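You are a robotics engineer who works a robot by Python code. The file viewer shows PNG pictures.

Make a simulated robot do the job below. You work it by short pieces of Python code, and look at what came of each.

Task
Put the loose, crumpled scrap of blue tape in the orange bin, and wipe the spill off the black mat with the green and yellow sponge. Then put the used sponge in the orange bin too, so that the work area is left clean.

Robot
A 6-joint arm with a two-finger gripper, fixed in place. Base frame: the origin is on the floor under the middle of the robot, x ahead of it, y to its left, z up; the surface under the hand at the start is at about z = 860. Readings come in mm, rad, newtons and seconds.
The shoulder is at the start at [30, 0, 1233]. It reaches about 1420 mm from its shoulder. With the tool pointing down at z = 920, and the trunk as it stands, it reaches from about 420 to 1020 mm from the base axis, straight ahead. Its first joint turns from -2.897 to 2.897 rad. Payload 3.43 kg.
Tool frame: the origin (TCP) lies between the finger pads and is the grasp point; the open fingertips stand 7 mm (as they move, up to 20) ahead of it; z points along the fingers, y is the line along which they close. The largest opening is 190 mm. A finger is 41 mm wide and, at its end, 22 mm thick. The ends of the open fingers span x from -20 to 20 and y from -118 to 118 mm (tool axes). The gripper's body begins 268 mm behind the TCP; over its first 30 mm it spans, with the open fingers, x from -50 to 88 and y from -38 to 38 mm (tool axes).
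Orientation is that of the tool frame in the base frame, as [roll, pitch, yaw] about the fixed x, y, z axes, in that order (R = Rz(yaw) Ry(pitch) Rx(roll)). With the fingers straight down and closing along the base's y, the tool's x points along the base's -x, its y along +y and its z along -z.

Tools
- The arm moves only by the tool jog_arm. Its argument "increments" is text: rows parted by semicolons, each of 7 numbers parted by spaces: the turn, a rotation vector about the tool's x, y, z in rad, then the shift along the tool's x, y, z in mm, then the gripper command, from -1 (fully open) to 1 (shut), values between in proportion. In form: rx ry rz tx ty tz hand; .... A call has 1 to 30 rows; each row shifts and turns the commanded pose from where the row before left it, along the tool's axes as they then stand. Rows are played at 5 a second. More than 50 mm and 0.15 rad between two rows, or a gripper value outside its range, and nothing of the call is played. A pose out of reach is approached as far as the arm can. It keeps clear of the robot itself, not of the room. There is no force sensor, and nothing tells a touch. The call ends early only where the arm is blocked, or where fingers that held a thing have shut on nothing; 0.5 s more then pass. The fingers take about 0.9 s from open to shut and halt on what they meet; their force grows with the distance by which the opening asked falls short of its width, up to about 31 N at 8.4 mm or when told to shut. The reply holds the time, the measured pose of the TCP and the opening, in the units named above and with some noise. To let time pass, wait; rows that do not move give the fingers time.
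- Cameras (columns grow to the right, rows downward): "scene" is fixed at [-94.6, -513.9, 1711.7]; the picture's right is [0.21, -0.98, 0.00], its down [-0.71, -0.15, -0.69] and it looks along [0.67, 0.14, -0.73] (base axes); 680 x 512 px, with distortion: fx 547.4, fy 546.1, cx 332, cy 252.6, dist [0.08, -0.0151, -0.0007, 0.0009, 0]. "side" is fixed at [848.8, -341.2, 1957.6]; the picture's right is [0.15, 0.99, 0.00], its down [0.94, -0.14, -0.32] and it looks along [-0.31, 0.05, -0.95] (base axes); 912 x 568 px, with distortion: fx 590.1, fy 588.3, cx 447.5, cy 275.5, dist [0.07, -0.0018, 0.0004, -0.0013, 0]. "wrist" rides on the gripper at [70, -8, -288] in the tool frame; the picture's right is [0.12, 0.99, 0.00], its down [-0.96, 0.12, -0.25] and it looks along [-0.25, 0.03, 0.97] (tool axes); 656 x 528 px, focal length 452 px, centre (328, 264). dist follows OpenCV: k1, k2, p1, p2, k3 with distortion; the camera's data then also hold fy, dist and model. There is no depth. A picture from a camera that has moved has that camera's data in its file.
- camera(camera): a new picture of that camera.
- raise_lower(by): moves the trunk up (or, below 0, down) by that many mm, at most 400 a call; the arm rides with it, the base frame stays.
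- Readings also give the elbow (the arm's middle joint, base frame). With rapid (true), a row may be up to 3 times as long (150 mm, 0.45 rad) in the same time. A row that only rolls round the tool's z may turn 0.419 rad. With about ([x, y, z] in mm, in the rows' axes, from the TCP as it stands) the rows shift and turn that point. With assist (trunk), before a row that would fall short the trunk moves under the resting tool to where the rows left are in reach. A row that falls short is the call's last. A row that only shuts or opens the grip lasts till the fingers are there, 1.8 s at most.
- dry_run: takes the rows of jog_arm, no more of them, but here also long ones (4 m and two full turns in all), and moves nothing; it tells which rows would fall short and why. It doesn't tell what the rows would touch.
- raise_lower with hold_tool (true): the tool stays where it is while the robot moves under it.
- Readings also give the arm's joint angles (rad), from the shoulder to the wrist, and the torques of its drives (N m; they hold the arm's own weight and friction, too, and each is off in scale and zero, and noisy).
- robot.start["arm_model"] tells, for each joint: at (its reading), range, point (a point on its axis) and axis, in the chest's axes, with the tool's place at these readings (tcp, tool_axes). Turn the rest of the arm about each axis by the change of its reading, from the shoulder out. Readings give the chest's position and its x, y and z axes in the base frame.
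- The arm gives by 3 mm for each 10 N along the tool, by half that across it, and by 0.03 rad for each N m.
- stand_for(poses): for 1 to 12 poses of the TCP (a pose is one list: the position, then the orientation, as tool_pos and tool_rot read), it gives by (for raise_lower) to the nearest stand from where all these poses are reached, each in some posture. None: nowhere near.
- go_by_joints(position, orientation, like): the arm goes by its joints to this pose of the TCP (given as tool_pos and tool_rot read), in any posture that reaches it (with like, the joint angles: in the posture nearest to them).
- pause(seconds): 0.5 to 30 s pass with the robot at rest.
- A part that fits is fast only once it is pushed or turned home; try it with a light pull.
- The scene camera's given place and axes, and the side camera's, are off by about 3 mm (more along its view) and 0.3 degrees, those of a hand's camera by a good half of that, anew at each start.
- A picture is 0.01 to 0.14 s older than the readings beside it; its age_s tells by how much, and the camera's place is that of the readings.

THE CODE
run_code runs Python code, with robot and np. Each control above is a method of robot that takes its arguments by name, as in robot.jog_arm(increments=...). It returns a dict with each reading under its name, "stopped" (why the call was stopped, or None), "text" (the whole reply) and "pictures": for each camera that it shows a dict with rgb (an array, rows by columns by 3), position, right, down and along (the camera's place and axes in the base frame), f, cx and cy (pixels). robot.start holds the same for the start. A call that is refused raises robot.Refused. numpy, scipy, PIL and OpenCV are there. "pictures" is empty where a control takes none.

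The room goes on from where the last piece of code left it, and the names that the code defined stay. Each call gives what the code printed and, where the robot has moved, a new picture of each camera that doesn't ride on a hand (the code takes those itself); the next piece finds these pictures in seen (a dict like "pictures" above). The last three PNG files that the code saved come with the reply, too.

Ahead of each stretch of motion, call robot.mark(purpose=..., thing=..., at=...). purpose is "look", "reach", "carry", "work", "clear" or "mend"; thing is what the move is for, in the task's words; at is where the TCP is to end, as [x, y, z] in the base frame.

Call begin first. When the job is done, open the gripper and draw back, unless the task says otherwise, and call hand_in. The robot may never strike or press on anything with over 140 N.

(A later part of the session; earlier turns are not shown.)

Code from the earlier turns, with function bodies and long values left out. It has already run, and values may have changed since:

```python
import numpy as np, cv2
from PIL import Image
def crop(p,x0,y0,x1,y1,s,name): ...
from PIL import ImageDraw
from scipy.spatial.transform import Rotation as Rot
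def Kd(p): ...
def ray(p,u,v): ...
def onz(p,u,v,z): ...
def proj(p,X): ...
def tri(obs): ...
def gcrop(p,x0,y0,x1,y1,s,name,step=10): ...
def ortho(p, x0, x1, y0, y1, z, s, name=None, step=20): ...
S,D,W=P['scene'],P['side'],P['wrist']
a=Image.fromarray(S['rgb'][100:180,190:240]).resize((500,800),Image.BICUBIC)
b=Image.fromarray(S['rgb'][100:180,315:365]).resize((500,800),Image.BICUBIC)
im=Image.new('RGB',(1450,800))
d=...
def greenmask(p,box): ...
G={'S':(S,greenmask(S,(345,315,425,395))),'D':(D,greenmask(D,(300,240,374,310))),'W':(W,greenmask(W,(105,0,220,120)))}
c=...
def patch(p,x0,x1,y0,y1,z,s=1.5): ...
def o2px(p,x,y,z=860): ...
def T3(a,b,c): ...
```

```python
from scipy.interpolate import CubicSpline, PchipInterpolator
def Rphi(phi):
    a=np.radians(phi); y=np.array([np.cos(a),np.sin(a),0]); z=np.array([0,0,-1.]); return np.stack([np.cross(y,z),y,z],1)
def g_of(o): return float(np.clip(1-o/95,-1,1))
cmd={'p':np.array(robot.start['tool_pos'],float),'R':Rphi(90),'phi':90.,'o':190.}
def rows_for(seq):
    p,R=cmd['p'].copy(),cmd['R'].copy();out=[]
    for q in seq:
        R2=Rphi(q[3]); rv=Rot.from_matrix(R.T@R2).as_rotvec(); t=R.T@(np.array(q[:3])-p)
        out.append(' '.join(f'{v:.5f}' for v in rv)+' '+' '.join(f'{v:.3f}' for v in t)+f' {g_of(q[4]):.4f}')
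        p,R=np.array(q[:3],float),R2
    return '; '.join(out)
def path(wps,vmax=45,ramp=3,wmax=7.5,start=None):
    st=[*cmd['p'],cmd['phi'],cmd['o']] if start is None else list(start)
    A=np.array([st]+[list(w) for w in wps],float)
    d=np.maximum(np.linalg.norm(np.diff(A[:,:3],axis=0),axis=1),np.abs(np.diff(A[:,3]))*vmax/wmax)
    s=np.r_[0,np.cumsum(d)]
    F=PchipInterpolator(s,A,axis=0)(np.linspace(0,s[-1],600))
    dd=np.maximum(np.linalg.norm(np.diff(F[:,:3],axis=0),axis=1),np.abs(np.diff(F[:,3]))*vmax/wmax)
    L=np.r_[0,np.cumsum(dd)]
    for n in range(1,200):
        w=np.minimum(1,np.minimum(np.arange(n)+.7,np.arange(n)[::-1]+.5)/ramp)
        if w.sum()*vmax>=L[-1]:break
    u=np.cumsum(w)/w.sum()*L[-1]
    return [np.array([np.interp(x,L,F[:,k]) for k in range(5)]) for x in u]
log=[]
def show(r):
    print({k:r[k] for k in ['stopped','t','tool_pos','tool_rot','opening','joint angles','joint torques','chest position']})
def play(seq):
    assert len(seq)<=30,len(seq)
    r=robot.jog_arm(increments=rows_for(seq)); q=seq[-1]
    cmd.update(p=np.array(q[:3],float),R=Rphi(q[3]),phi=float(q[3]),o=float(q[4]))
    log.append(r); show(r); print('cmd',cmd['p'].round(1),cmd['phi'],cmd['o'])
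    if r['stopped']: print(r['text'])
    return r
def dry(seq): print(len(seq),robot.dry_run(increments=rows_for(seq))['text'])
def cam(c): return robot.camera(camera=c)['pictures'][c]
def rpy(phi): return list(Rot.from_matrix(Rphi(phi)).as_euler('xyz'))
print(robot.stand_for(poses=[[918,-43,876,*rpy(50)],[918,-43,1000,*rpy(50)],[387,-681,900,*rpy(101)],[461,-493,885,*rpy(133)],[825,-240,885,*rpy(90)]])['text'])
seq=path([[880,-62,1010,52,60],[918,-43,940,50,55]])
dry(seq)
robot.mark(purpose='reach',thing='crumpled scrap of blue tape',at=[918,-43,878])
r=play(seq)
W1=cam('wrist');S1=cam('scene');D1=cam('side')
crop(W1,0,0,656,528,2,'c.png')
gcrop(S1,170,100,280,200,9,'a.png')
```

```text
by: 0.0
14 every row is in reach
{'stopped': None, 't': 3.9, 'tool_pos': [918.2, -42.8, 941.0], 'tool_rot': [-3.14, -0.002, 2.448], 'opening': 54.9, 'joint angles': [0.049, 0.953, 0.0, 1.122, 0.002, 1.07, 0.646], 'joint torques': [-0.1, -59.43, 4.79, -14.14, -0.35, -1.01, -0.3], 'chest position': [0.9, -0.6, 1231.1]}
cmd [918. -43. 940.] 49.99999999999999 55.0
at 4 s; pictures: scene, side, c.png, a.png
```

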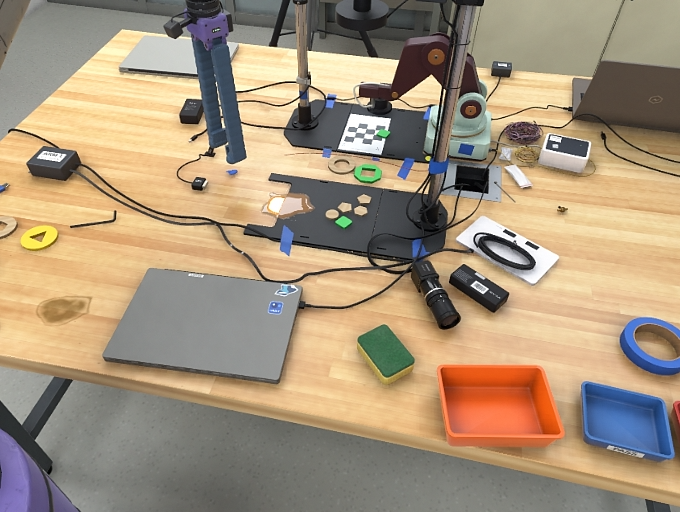

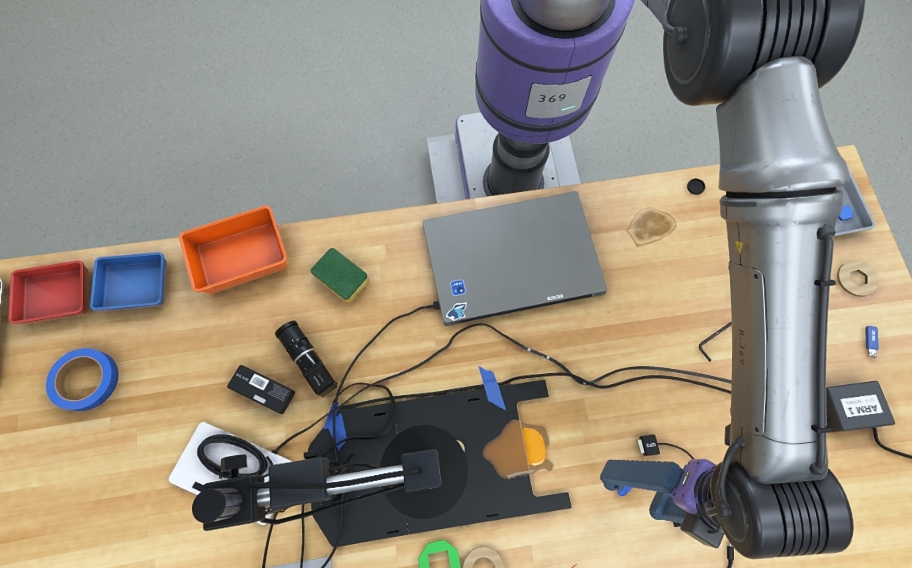

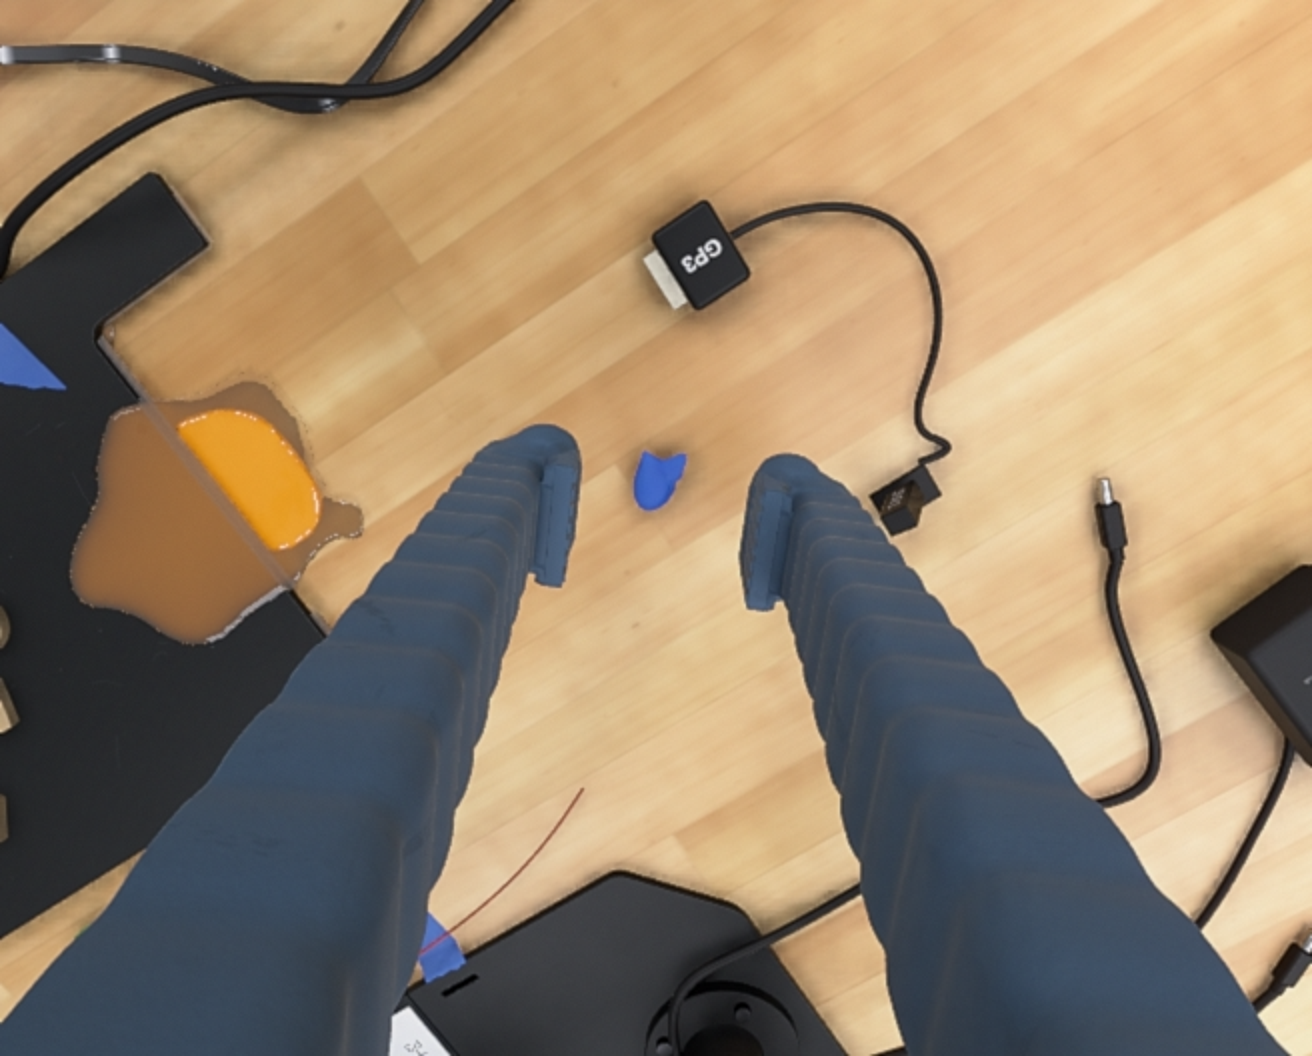

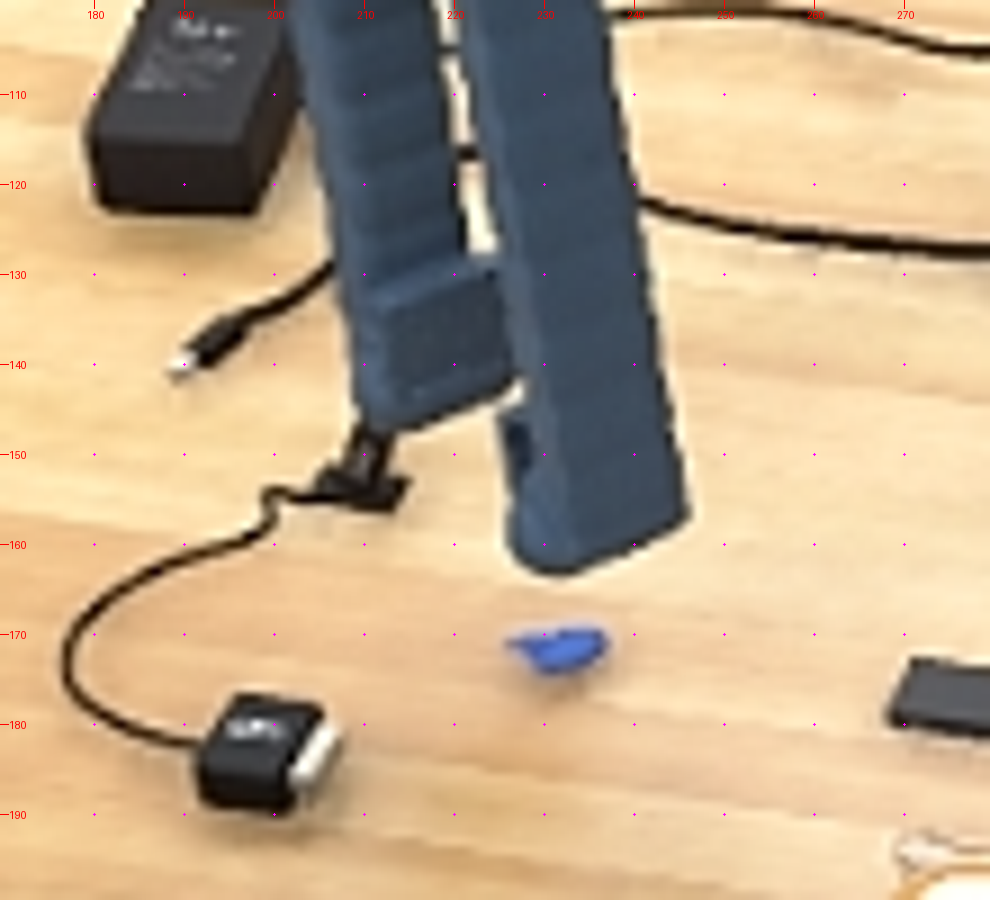

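```python
def hp(a):
    g=a.astype(np.float32); return cv2.GaussianBlur(g,(0,0),2.0)-cv2.GaussianBlur(g,(0,0),12)
def shift(pa,pb,box,z,m=10,s=2):
    x0,x1,y0,y1=box
    A=hp(patch(pa,x0-m,x1+m,y0-m,y1+m,z,s))[m*s:-m*s,m*s:-m*s];B=hp(patch(pb,x0-m,x1+m,y0-m,y1+m,z,s))
    c=cv2.matchTemplate(B,A,cv2.TM_CCOEFF_NORMED);i,j=np.unravel_index(c.argmax(),c.shape)
    def sub(a,b,c_):return 0.5*(a-c_)/(a-2*b+c_)
    di=sub(*c[i-1:i+2,j]) if 0<i<c.shape[0]-1 else 0; dj=sub(*c[i,j-1:j+2]) if 0<j<c.shape[1]-1 else 0
    return np.array([(i+di)/s-m,(j+dj)/s-m]),c.max()
boxes={'plank':(750,815,-115,-55),'plank2':(775,845,-115,-60),'blob':(848,874,-174,-146),'tapetip':(745,772,-232,-208),'spilltip':(805,850,-282,-245)}
for k,b in boxes.items():
    d,c=shift(W,W1,b,856);X=np.array([(b[0]+b[1])/2,(b[2]+b[3])/2,856])
    print(k,d.round(1),round(c,2),tri([(W,*proj(W,X)[0]),(W1,*proj(W1,X+[*d,0])[0])]))
def bluec(p,X,rad=18):
    u,v=proj(p,X)[0].round().astype(int);a=p['rgb'][v-rad:v+rad,u-rad:u+rad]
    a=cv2.resize(a,None,fx=6,fy=6,interpolation=cv2.INTER_CUBIC).astype(int)
    m=(a[...,2]-a[...,0]>25)&(a[...,2]>135);i,j=np.nonzero(m)
    return (j.mean()+.5)/6-.5+u-rad,(i.mean()+.5)/6-.5+v-rad
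X=[918,-43,860]
print(tri([(p,*bluec(p,X)) for p in (W,W1)]),tri([(p,*bluec(p,X)) for p in (W,W1,S,D)]))
for z in (856,860,864): print(onz(W1,*bluec(W1,X),z))
print(W1['position'])
ortho(W1,720,980,-300,60,856,3.5,'a.png')
im=Image.fromarray(W1['rgb'][190:320,230:430]).resize((1200,780),Image.BICUBIC);d=ImageDraw.Draw(im)
Rm=Rot.from_euler('xyz',r['tool_rot']).as_matrix();pm=np.array(r['tool_pos'])
for x in(-20.5,20.5):
  for y in (-27.5,27.5):
    for z in (-20,0,20):
        u,v=(proj(W1,pm+Rm@[x,y,z])[0]-[230,190]+.5)*6; d.ellipse([u-3,v-3,u+3,v+3],fill='red' if x>0 else 'yellow')
u,v=(proj(W1,[pm[0],pm[1],860])[0]-[230,190]+.5)*6; d.ellipse([u-3,v-3,u+3,v+3],fill='lime')
im.save('b.png')
im=Image.fromarray(S1['rgb'][110:190,190:270]).resize((960,960),Image.BICUBIC);d=ImageDraw.Draw(im)
for x in(-20.5,20.5):
  for y in (-38.5,38.5):
    pts=[pm+Rm@[x,y+11*np.cos(a),8+11*np.sin(a)] for a in np.linspace(0,2*np.pi,30)]
    d.line([tuple(q) for q in (proj(S1,pts)-[190,110]+.5)*12],fill='red' if x>0 else 'yellow')
im.save('c.png')
```

```text
plank [-0.4 -1.7] 0.97 (array([782.1, -85.9, 857.8]), [0.5, 0.5])
plank2 [ 0.  -1.7] 0.98 (array([809.8, -88.4, 857.5]), [0.6, 0.6])
blob [-0.9 -3.4] 0.71 (array([ 859.6, -161.2,  859.8]), [0.7, 0.7])
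tapetip [-5.  -7.4] 0.99 (array([ 755.7, -221.4,  865.1]), [0.6, 0.6])
spilltip [-3.5 -7.9] 0.85 (array([ 824.3, -264.3,  864.7]), [0.9, 0.9])
(array([920.4, -42.6, 862.3]), [0.7, 0.7]) (array([919.4, -43.2, 858.3]), [3.2, 2.2, 2.9, 2.9])
[921.99676608 -43.7725953  856.        ]
[921.34358592 -43.34781623 860.        ]
[920.69040576 -42.92303716 864.        ]
[ 861.3   -4.3 1227.7]
at 4 s; pictures: a.png, b.png, c.png
```

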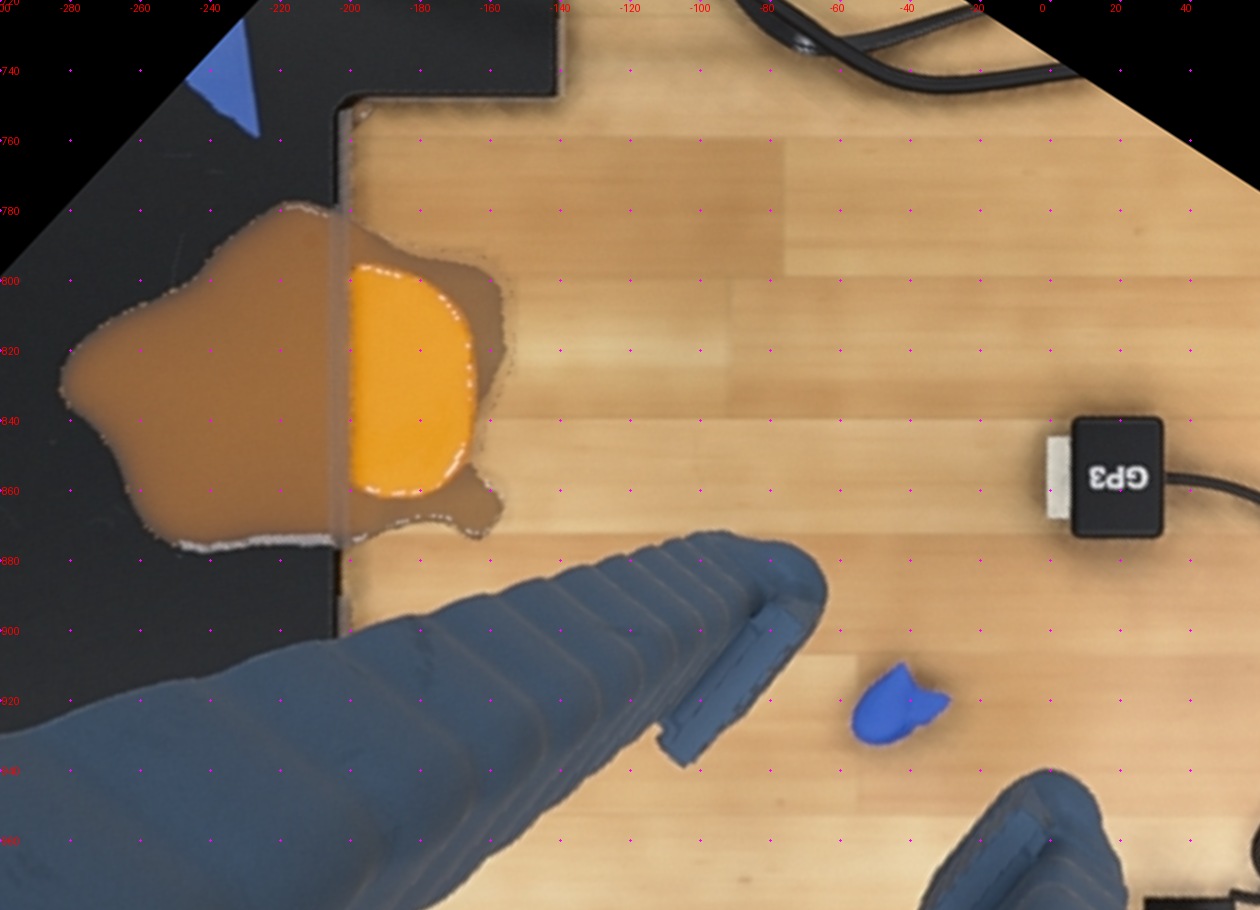

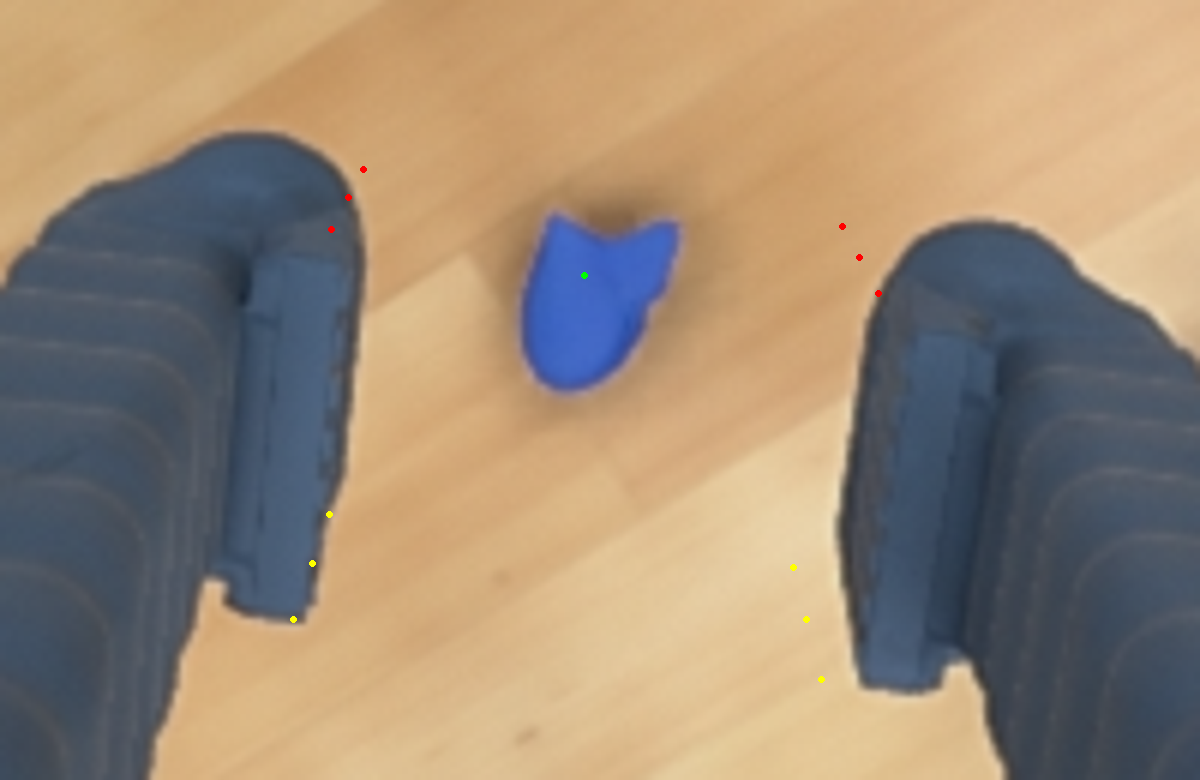

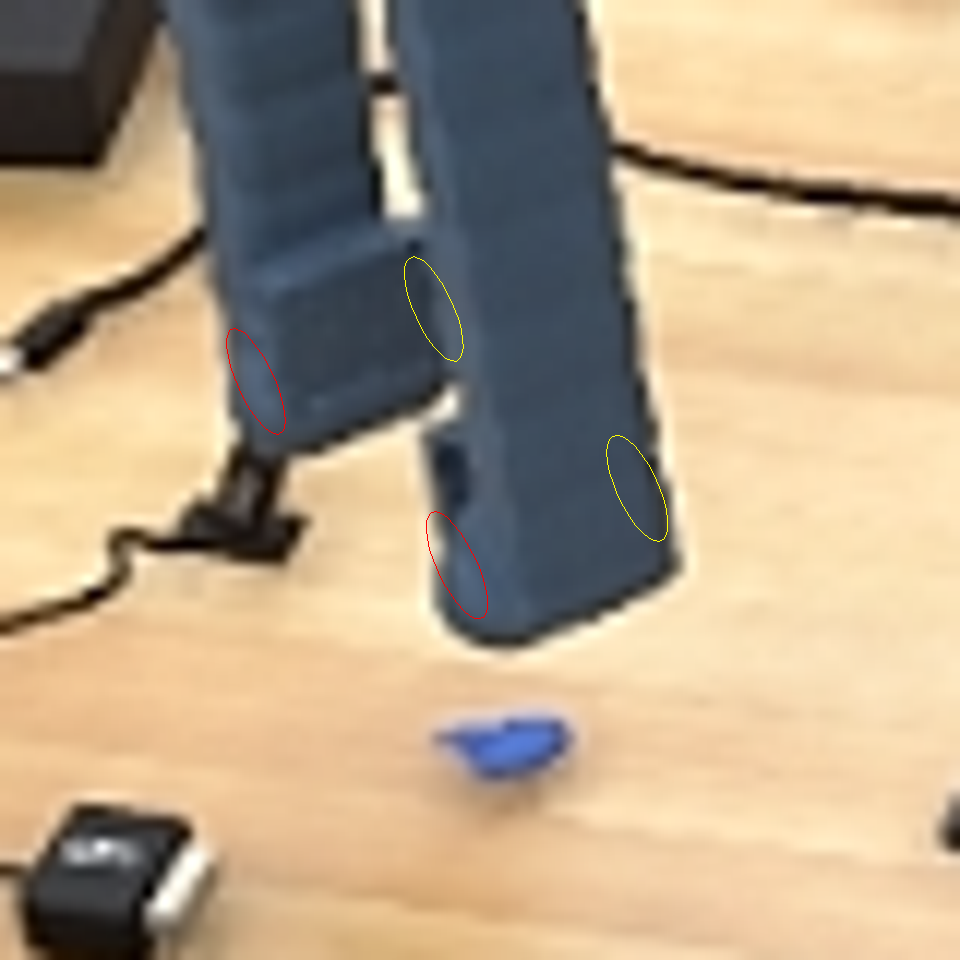

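```python
robot.mark(purpose='reach',thing='crumpled scrap of blue tape',at=[919,-43.5,878])
seq=path([[919,-43.5,878,50,42]],vmax=22,ramp=2.5)
print(len(seq))
r=play(seq)
W2=cam('wrist');S2=cam('scene')
crop(W2,230,190,430,320,6,'b.png')
gcrop(S2,190,130,280,200,10,'a.png')
```

```text
6
{'stopped': None, 't': 5.6, 'tool_pos': [918.9, -44.2, 879.5], 'tool_rot': [3.141, -0.004, 2.448], 'opening': 41.7, 'joint angles': [0.052, 1.012, 0.0, 1.143, 0.003, 0.99, 0.641], 'joint torques': [0.48, -58.25, 3.95, -12.94, -0.43, -1.11, -0.19], 'chest position': [1.0, -0.7, 1231.1]}
cmd [919.  -43.5 878. ] 50.0 42.0
at 6 s; pictures: scene, side, b.png, a.png
```

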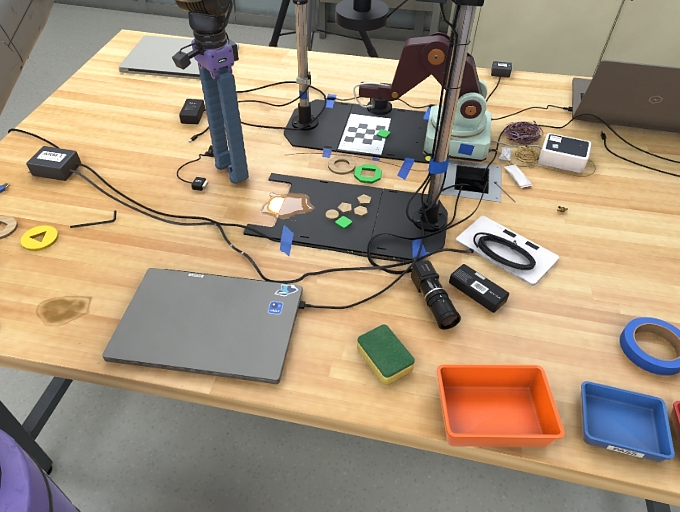

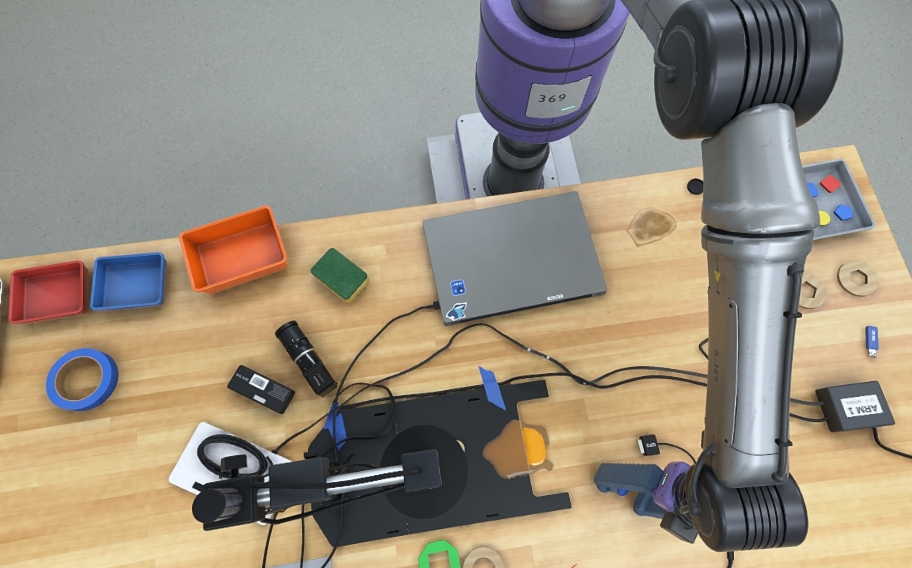

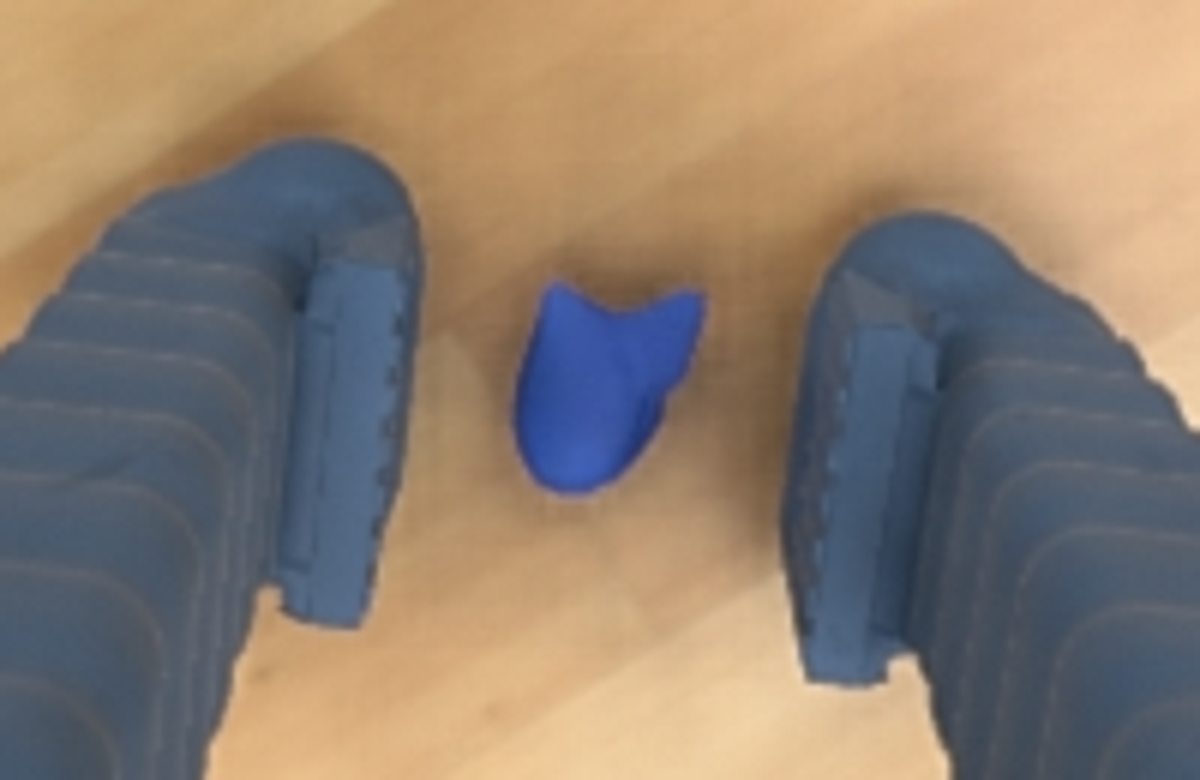

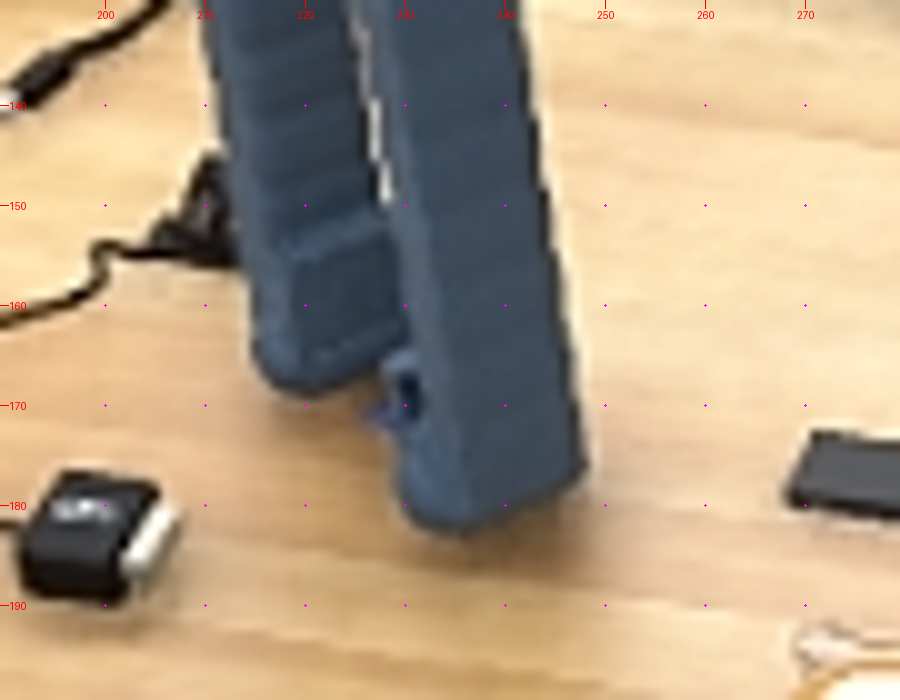

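```python
r=play([[919,-43.5,876.8,50,28],[919,-43.5,876.8,50,0]])
W3=cam('wrist');S3=cam('scene')
crop(W3,230,190,430,320,6,'b.png')
gcrop(S3,190,130,280,200,10,'a.png')
```

```text
{'stopped': None, 't': 6.5, 'tool_pos': [918.5, -45.2, 885.9], 'tool_rot': [-3.137, 0.003, 2.447], 'opening': 0.0, 'joint angles': [0.049, 1.005, 0.0, 1.147, -0.003, 0.99, 0.649], 'joint torques': [0.29, -47.21, 3.88, -9.54, -0.11, -2.39, -0.2], 'chest position': [0.1, 0.0, 1232.4]}
cmd [919.  -43.5 876.8] 50.0 0.0
at 7 s; pictures: scene, side, b.png, a.png
```

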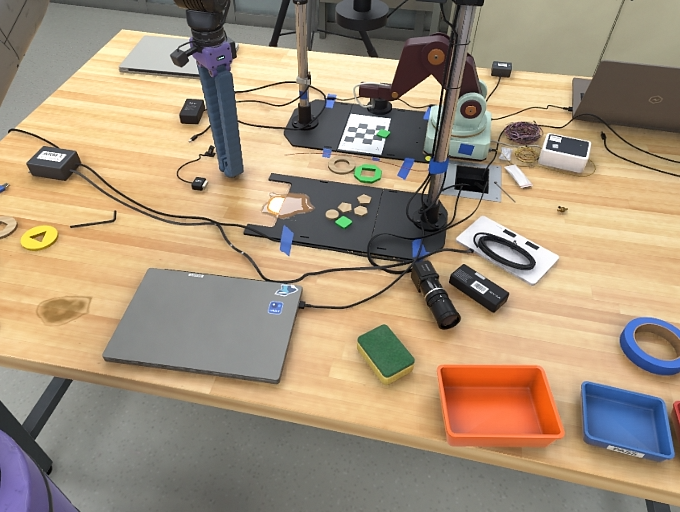

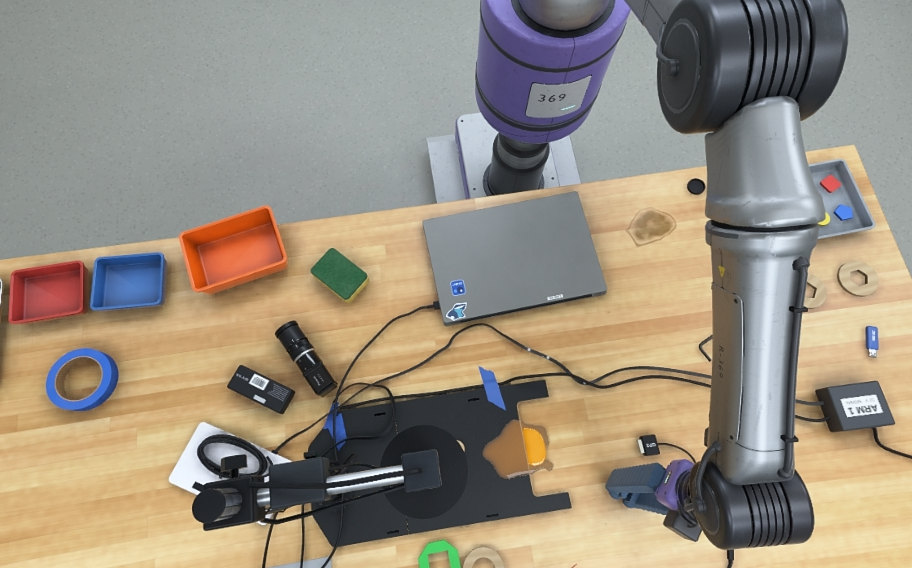

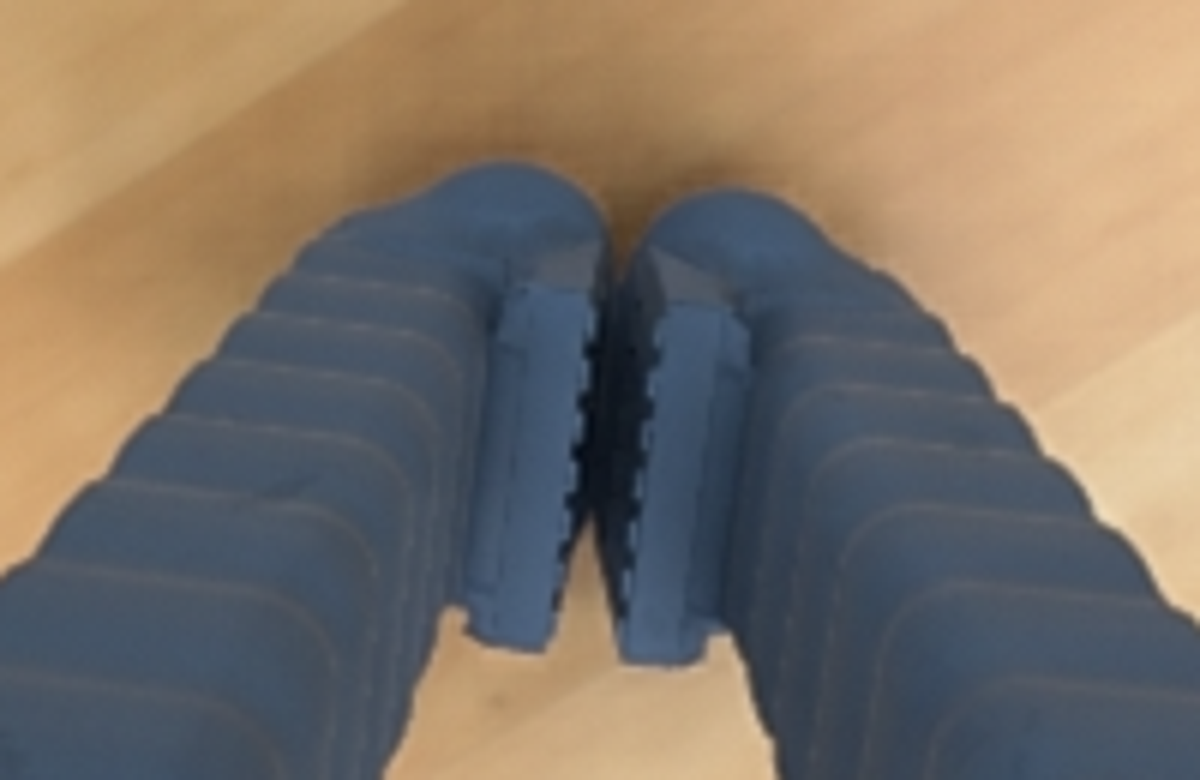

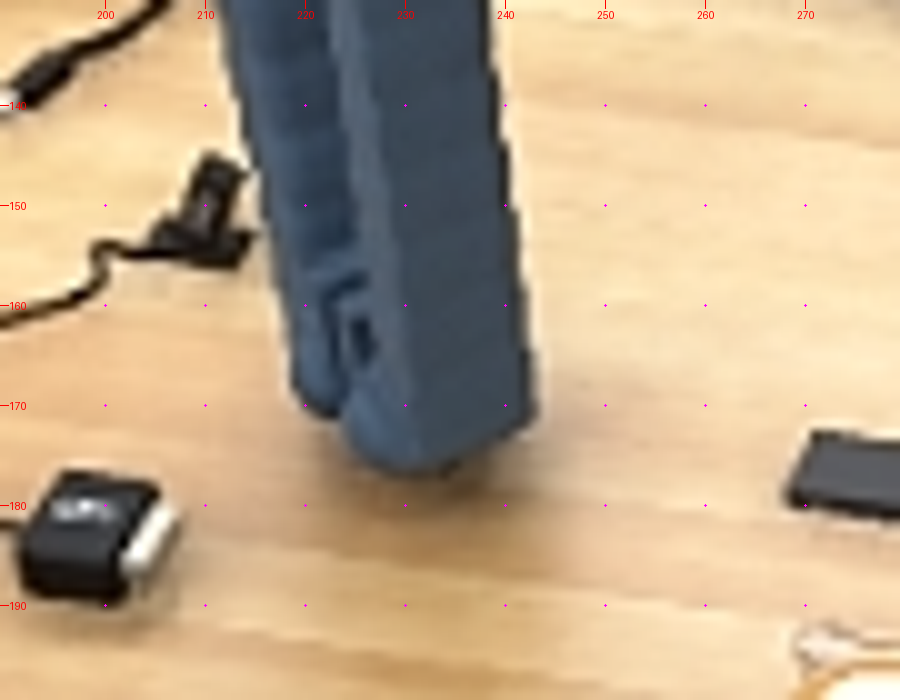

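```python
robot.mark(purpose='mend',thing='crumpled scrap of blue tape',at=[919,-43.5,876])
r=play([[919,-43.5,876.8,50,36],[919,-43.5,874.5,50,36],[919,-43.5,873,50,36]])
W4=cam('wrist');S4=cam('scene');D4=cam('side')
for i in range(4):
    q=robot.camera(camera='wrist'); print(q['tool_pos'],q['joint torques'],q['chest position'],q['t'])
crop(W4,260,200,400,310,9,'b.png')
gcrop(S4,190,130,280,200,10,'a.png')
```

```text
{'stopped': None, 't': 7.8, 'tool_pos': [918.3, -44.0, 878.9], 'tool_rot': [3.142, 0.001, 2.447], 'opening': 36.2, 'joint angles': [0.049, 1.009, 0.0, 1.15, -0.002, 0.979, 0.646], 'joint torques': [0.41, -47.8, 3.67, -8.69, -0.69, -1.23, -0.29], 'chest position': [0.4, 0.0, 1232.3]}
cmd [919.  -43.5 873. ] 50.0 36.0
Traceback (most recent call last):
  File "code10", line 6, in <module>
    q=robot.camera(camera='wrist'); print(q['tool_pos'],q['joint torques'],q['chest position'],q['t'])
                                          ~^^^^^^^^^^^^
KeyError: 'tool_pos'
at 8 s; pictures: scene, side
```

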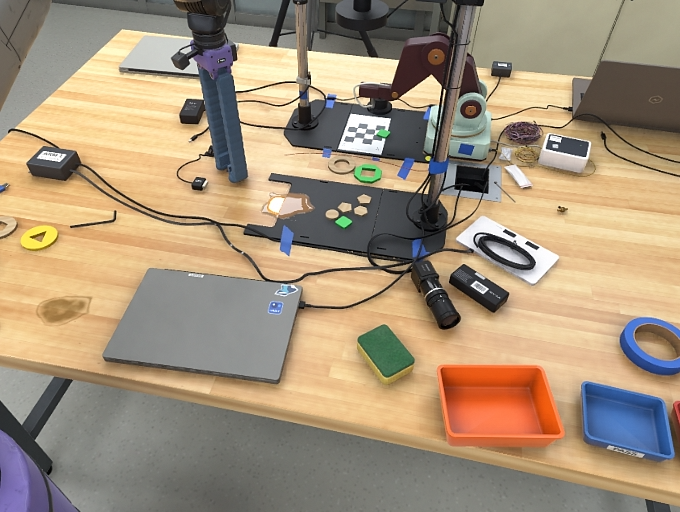

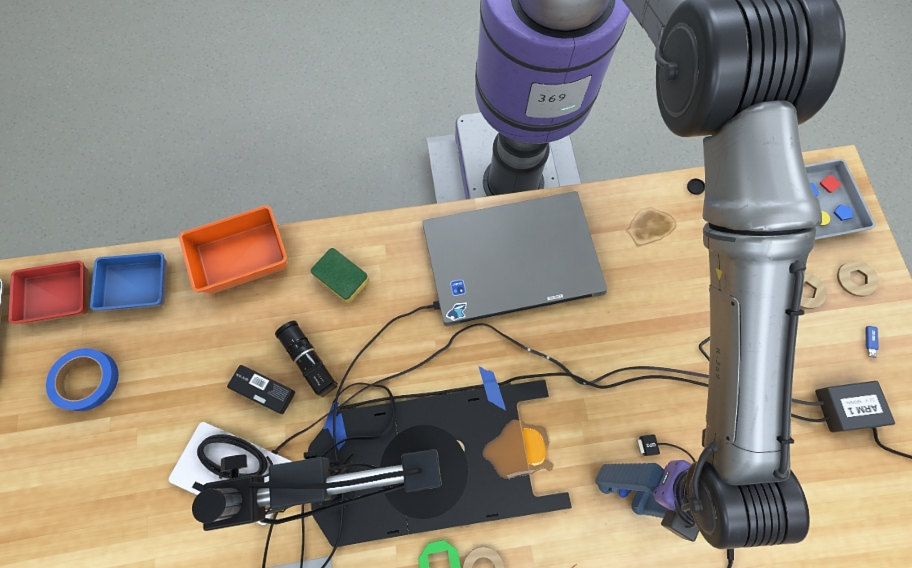

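```python
crop(W4,260,200,400,310,9,'b.png')
def avg(c,n=8):
    ps=[cam(c) for _ in range(n)];p=dict(ps[0]);p['rgb']=np.mean([q['rgb'] for q in ps],0).round().astype(np.uint8)
    for k in ['position','right','down','along']: p[k]=np.mean([q[k] for q in ps],0)
    return p
def enh(a,s,g=0.6):
    a=cv2.resize(a,None,fx=s,fy=s,interpolation=cv2.INTER_LANCZOS4);return Image.fromarray((255*(a/255.)**g).astype(np.uint8))
im=Image.new('RGB',(1500,1000))
for i,(p,rad) in enumerate([(S,10),(D,12),(W,14),(W1,25),(W2,30),(W4,30)]):
    u,v=np.round(bluec(p,[920,-43,862],max(rad,14))).astype(int)
    im.paste(enh(p['rgb'][v-rad:v+rad,u-rad:u+rad],250/rad,1),((i%3)*500,(i//3)*500))
im.save('a.png')
im=Image.new('RGB',(1500,900))
def st(a,s):
    a=cv2.resize(a,None,fx=s,fy=s,interpolation=cv2.INTER_LANCZOS4).astype(float);return Image.fromarray(np.clip((a-25)*2.2,0,255).astype(np.uint8))
im.paste(st(S['rgb'][110:160,195:235],12),(0,0));im.paste(st(S['rgb'][125:175,322:362],12),(500,0));im.paste(st(S4['rgb'][140:190,210:250],12),(1000,0))
im.paste(st(D['rgb'][275:313,370:410],8),(0,600));im.paste(st(D['rgb'][255:293,528:568],8),(500,600));im.paste(st(D4['rgb'][460:520,590:670],5),(1000,600))
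im.save('c.png')
```

```text
at 8 s; pictures: b.png, a.png, c.png
```

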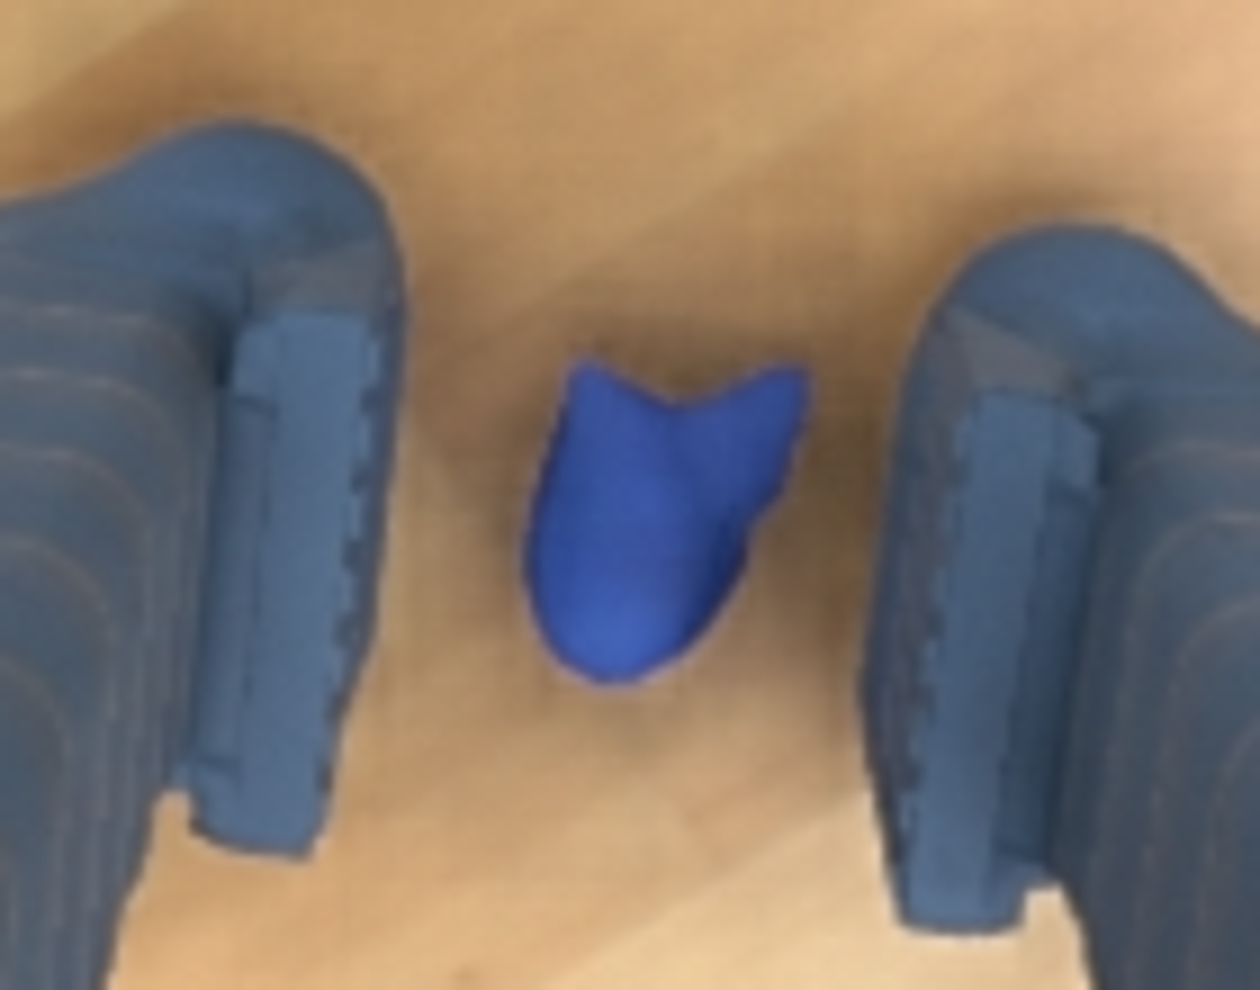

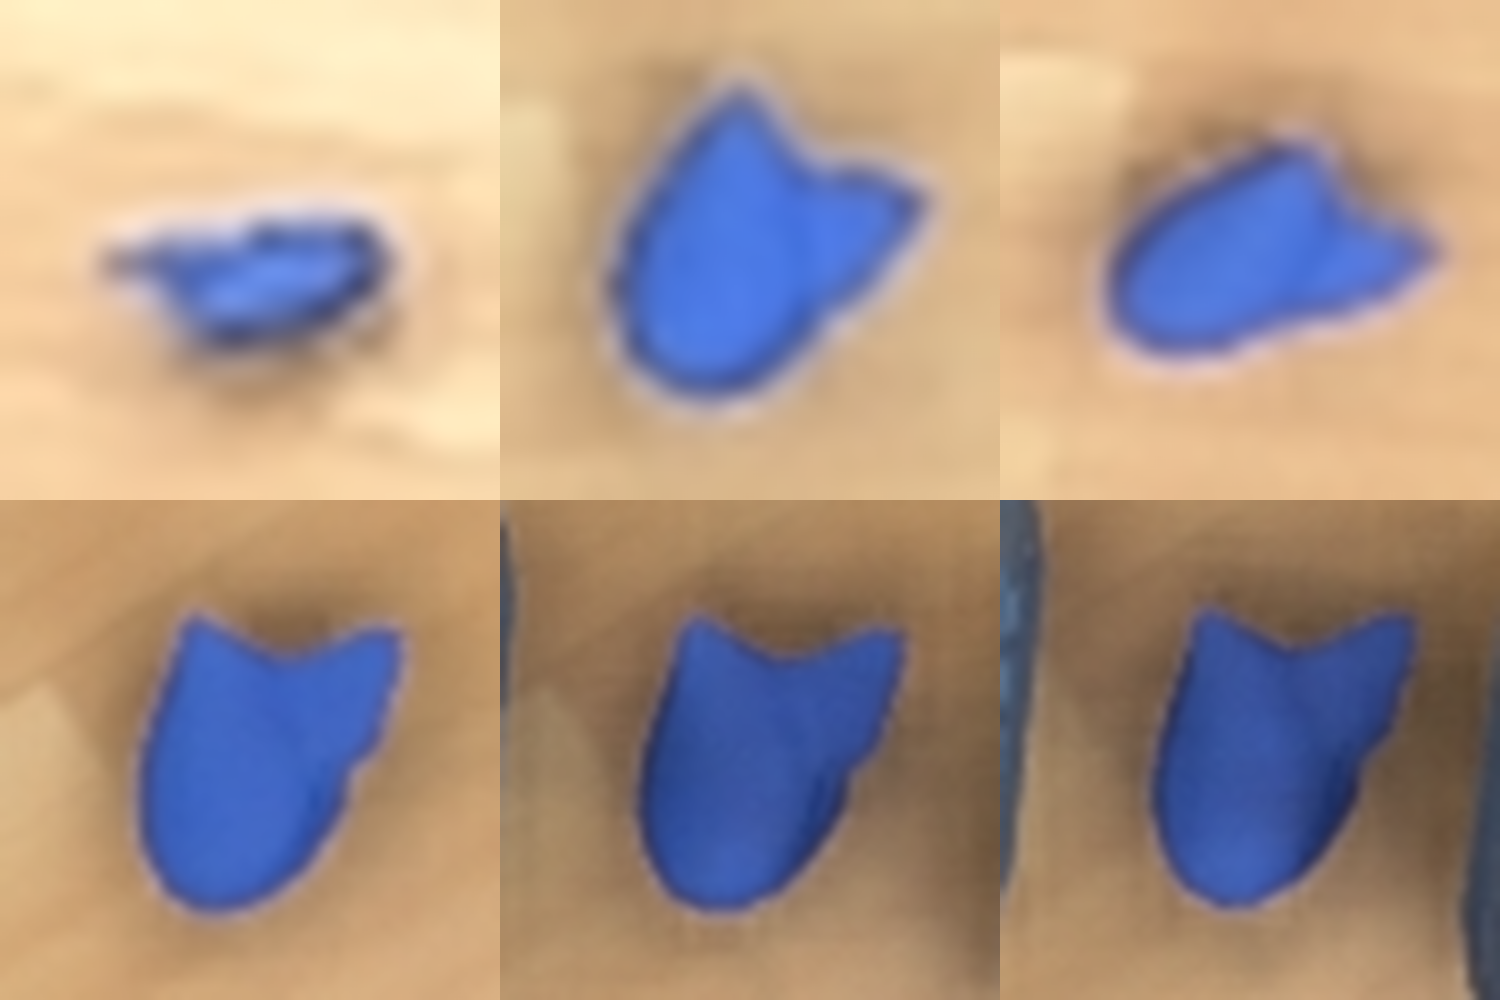

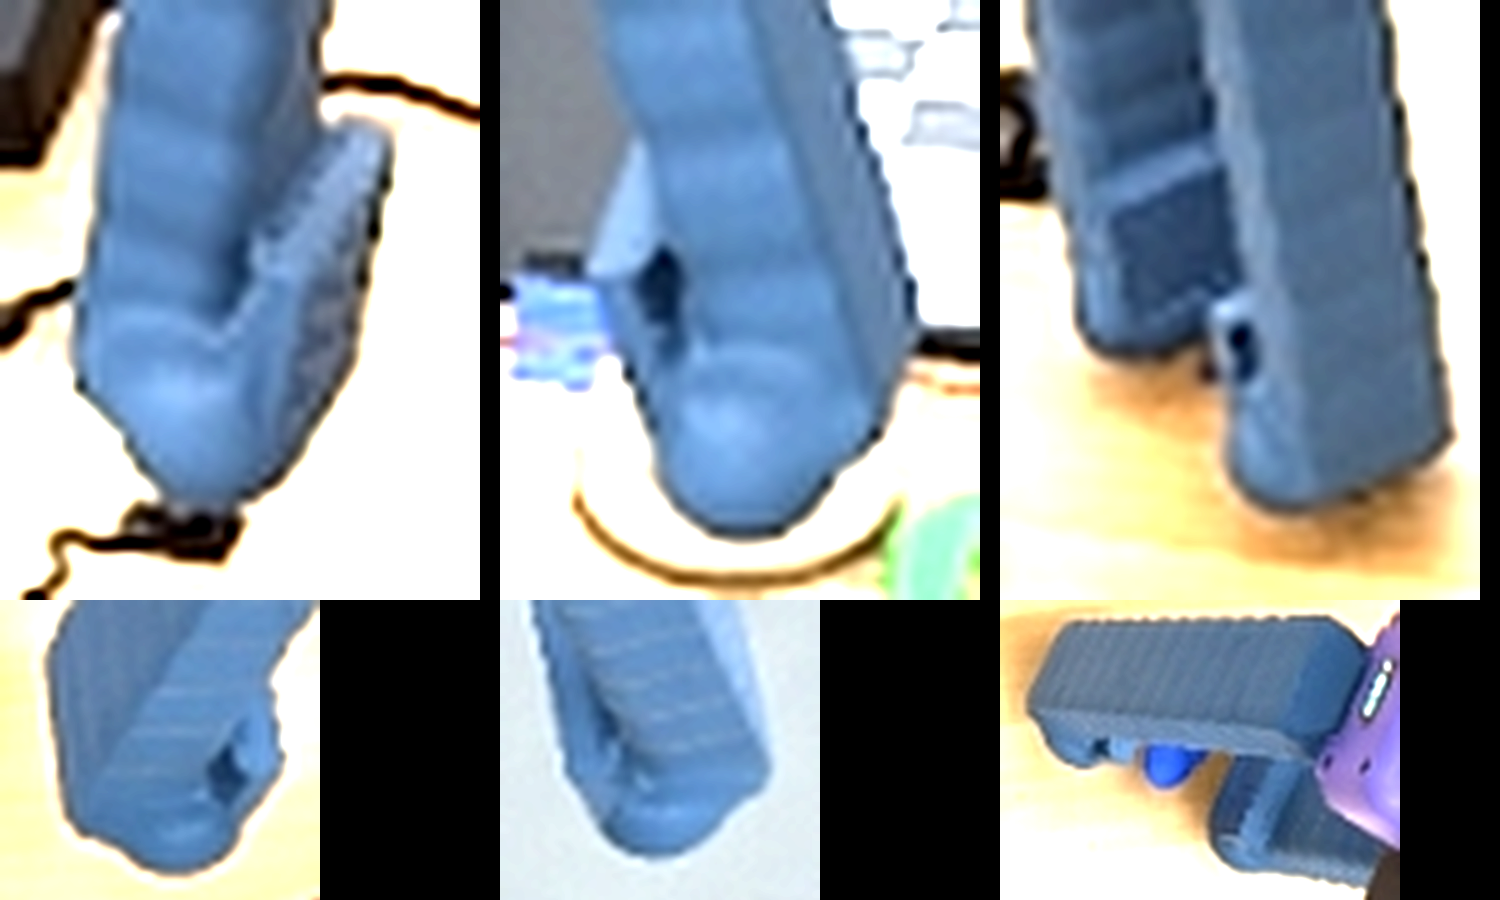

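```python
def bluecont(p,X,rad=30):
    u,v=proj(p,X)[0].round().astype(int);a=p['rgb'][v-rad:v+rad,u-rad:u+rad]
    a=cv2.resize(a,None,fx=8,fy=8,interpolation=cv2.INTER_CUBIC).astype(float)
    q=a[...,2]-a[...,1]
    th=(np.percentile(q,99.5)+np.percentile(q,30))/2
    m=(q>th)
    n,lab=cv2.connectedComponents(m.astype(np.uint8));k=lab[np.unravel_index(cv2.GaussianBlur(q,(0,0),8).argmax(),q.shape)]
    cs,_=cv2.findContours((lab==k).astype(np.uint8),cv2.RETR_EXTERNAL,cv2.CHAIN_APPROX_NONE)
    c=cs[0][:,0].astype(float);return (c+.5)/8-.5+[u-rad,v-rad]
import matplotlib
matplotlib.use('Agg')
```

```text
Traceback (most recent call last):
  File "code12", line 11, in <module>
    import matplotlib
ModuleNotFoundError: No module named 'matplotlib'
at 8 s; pictures: none, as the robot has not moved
```

```python
im=Image.new('RGB',(900,900),'white');d=ImageDraw.Draw(im)
for nm,p,rad,col in [('S',S,12,'red'),('D',D,14,'green'),('W',W,18,'blue'),('W1',W1,28,'orange'),('W4',W4,28,'black')]:
    c=bluecont(p,[920,-43,863],rad);q=np.array([onz(p,u,v,863)[:2] for u,v in c[::2]])
    M=cv2.moments(q.astype(np.float32));cen=np.array([M['m10'],M['m01']])/M['m00']
    o,rr=ray(p,*c.mean(0))
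    print(nm,cen.round(1),'az',round(np.degrees(np.arctan2(rr[1],rr[0]))),'el',round(np.degrees(np.arcsin(-rr[2]))),{a:round(float(np.ptp(q@[np.cos(np.radians(a)),np.sin(np.radians(a))])),1) for a in [10,25,30,35,40,45,50,60,90,115,130]})
    d.line([(450+(y-cen[1])*22,450+(x-cen[0])*22) for x,y in q],fill=col,width=2)
im.save('a.png')
```

```text
S [909.9 -49. ] az 25 el 37 {10: 20.0, 25: 18.6, 30: 18.6, 35: 19.2, 40: 19.6, 45: 20.2, 50: 20.7, 60: 21.9, 90: 23.7, 115: 23.6, 130: 22.8}
D [916.1 -44.3] az 77 el 74 {10: 20.7, 25: 18.4, 30: 17.7, 35: 17.8, 40: 18.1, 45: 18.8, 50: 19.5, 60: 21.7, 90: 26.2, 115: 27.0, 130: 25.8}
W [919.4 -42.6] az 32 el 53 {10: 20.0, 25: 17.6, 30: 17.7, 35: 18.2, 40: 18.8, 45: 19.7, 50: 20.6, 60: 22.2, 90: 26.3, 115: 27.0, 130: 25.9}
W1 [921.1 -43.5] az -33 el 79 {10: 21.8, 25: 19.5, 30: 18.8, 35: 18.6, 40: 18.6, 45: 19.3, 50: 20.2, 60: 22.3, 90: 27.6, 115: 28.6, 130: 27.2}
W4 [923.4 -43.9] az -30 el 77 {10: 22.0, 25: 19.2, 30: 18.4, 35: 18.1, 40: 17.9, 45: 18.6, 50: 19.7, 60: 21.9, 90: 27.8, 115: 29.1, 130: 28.0}
at 8 s; pictures: a.png
```

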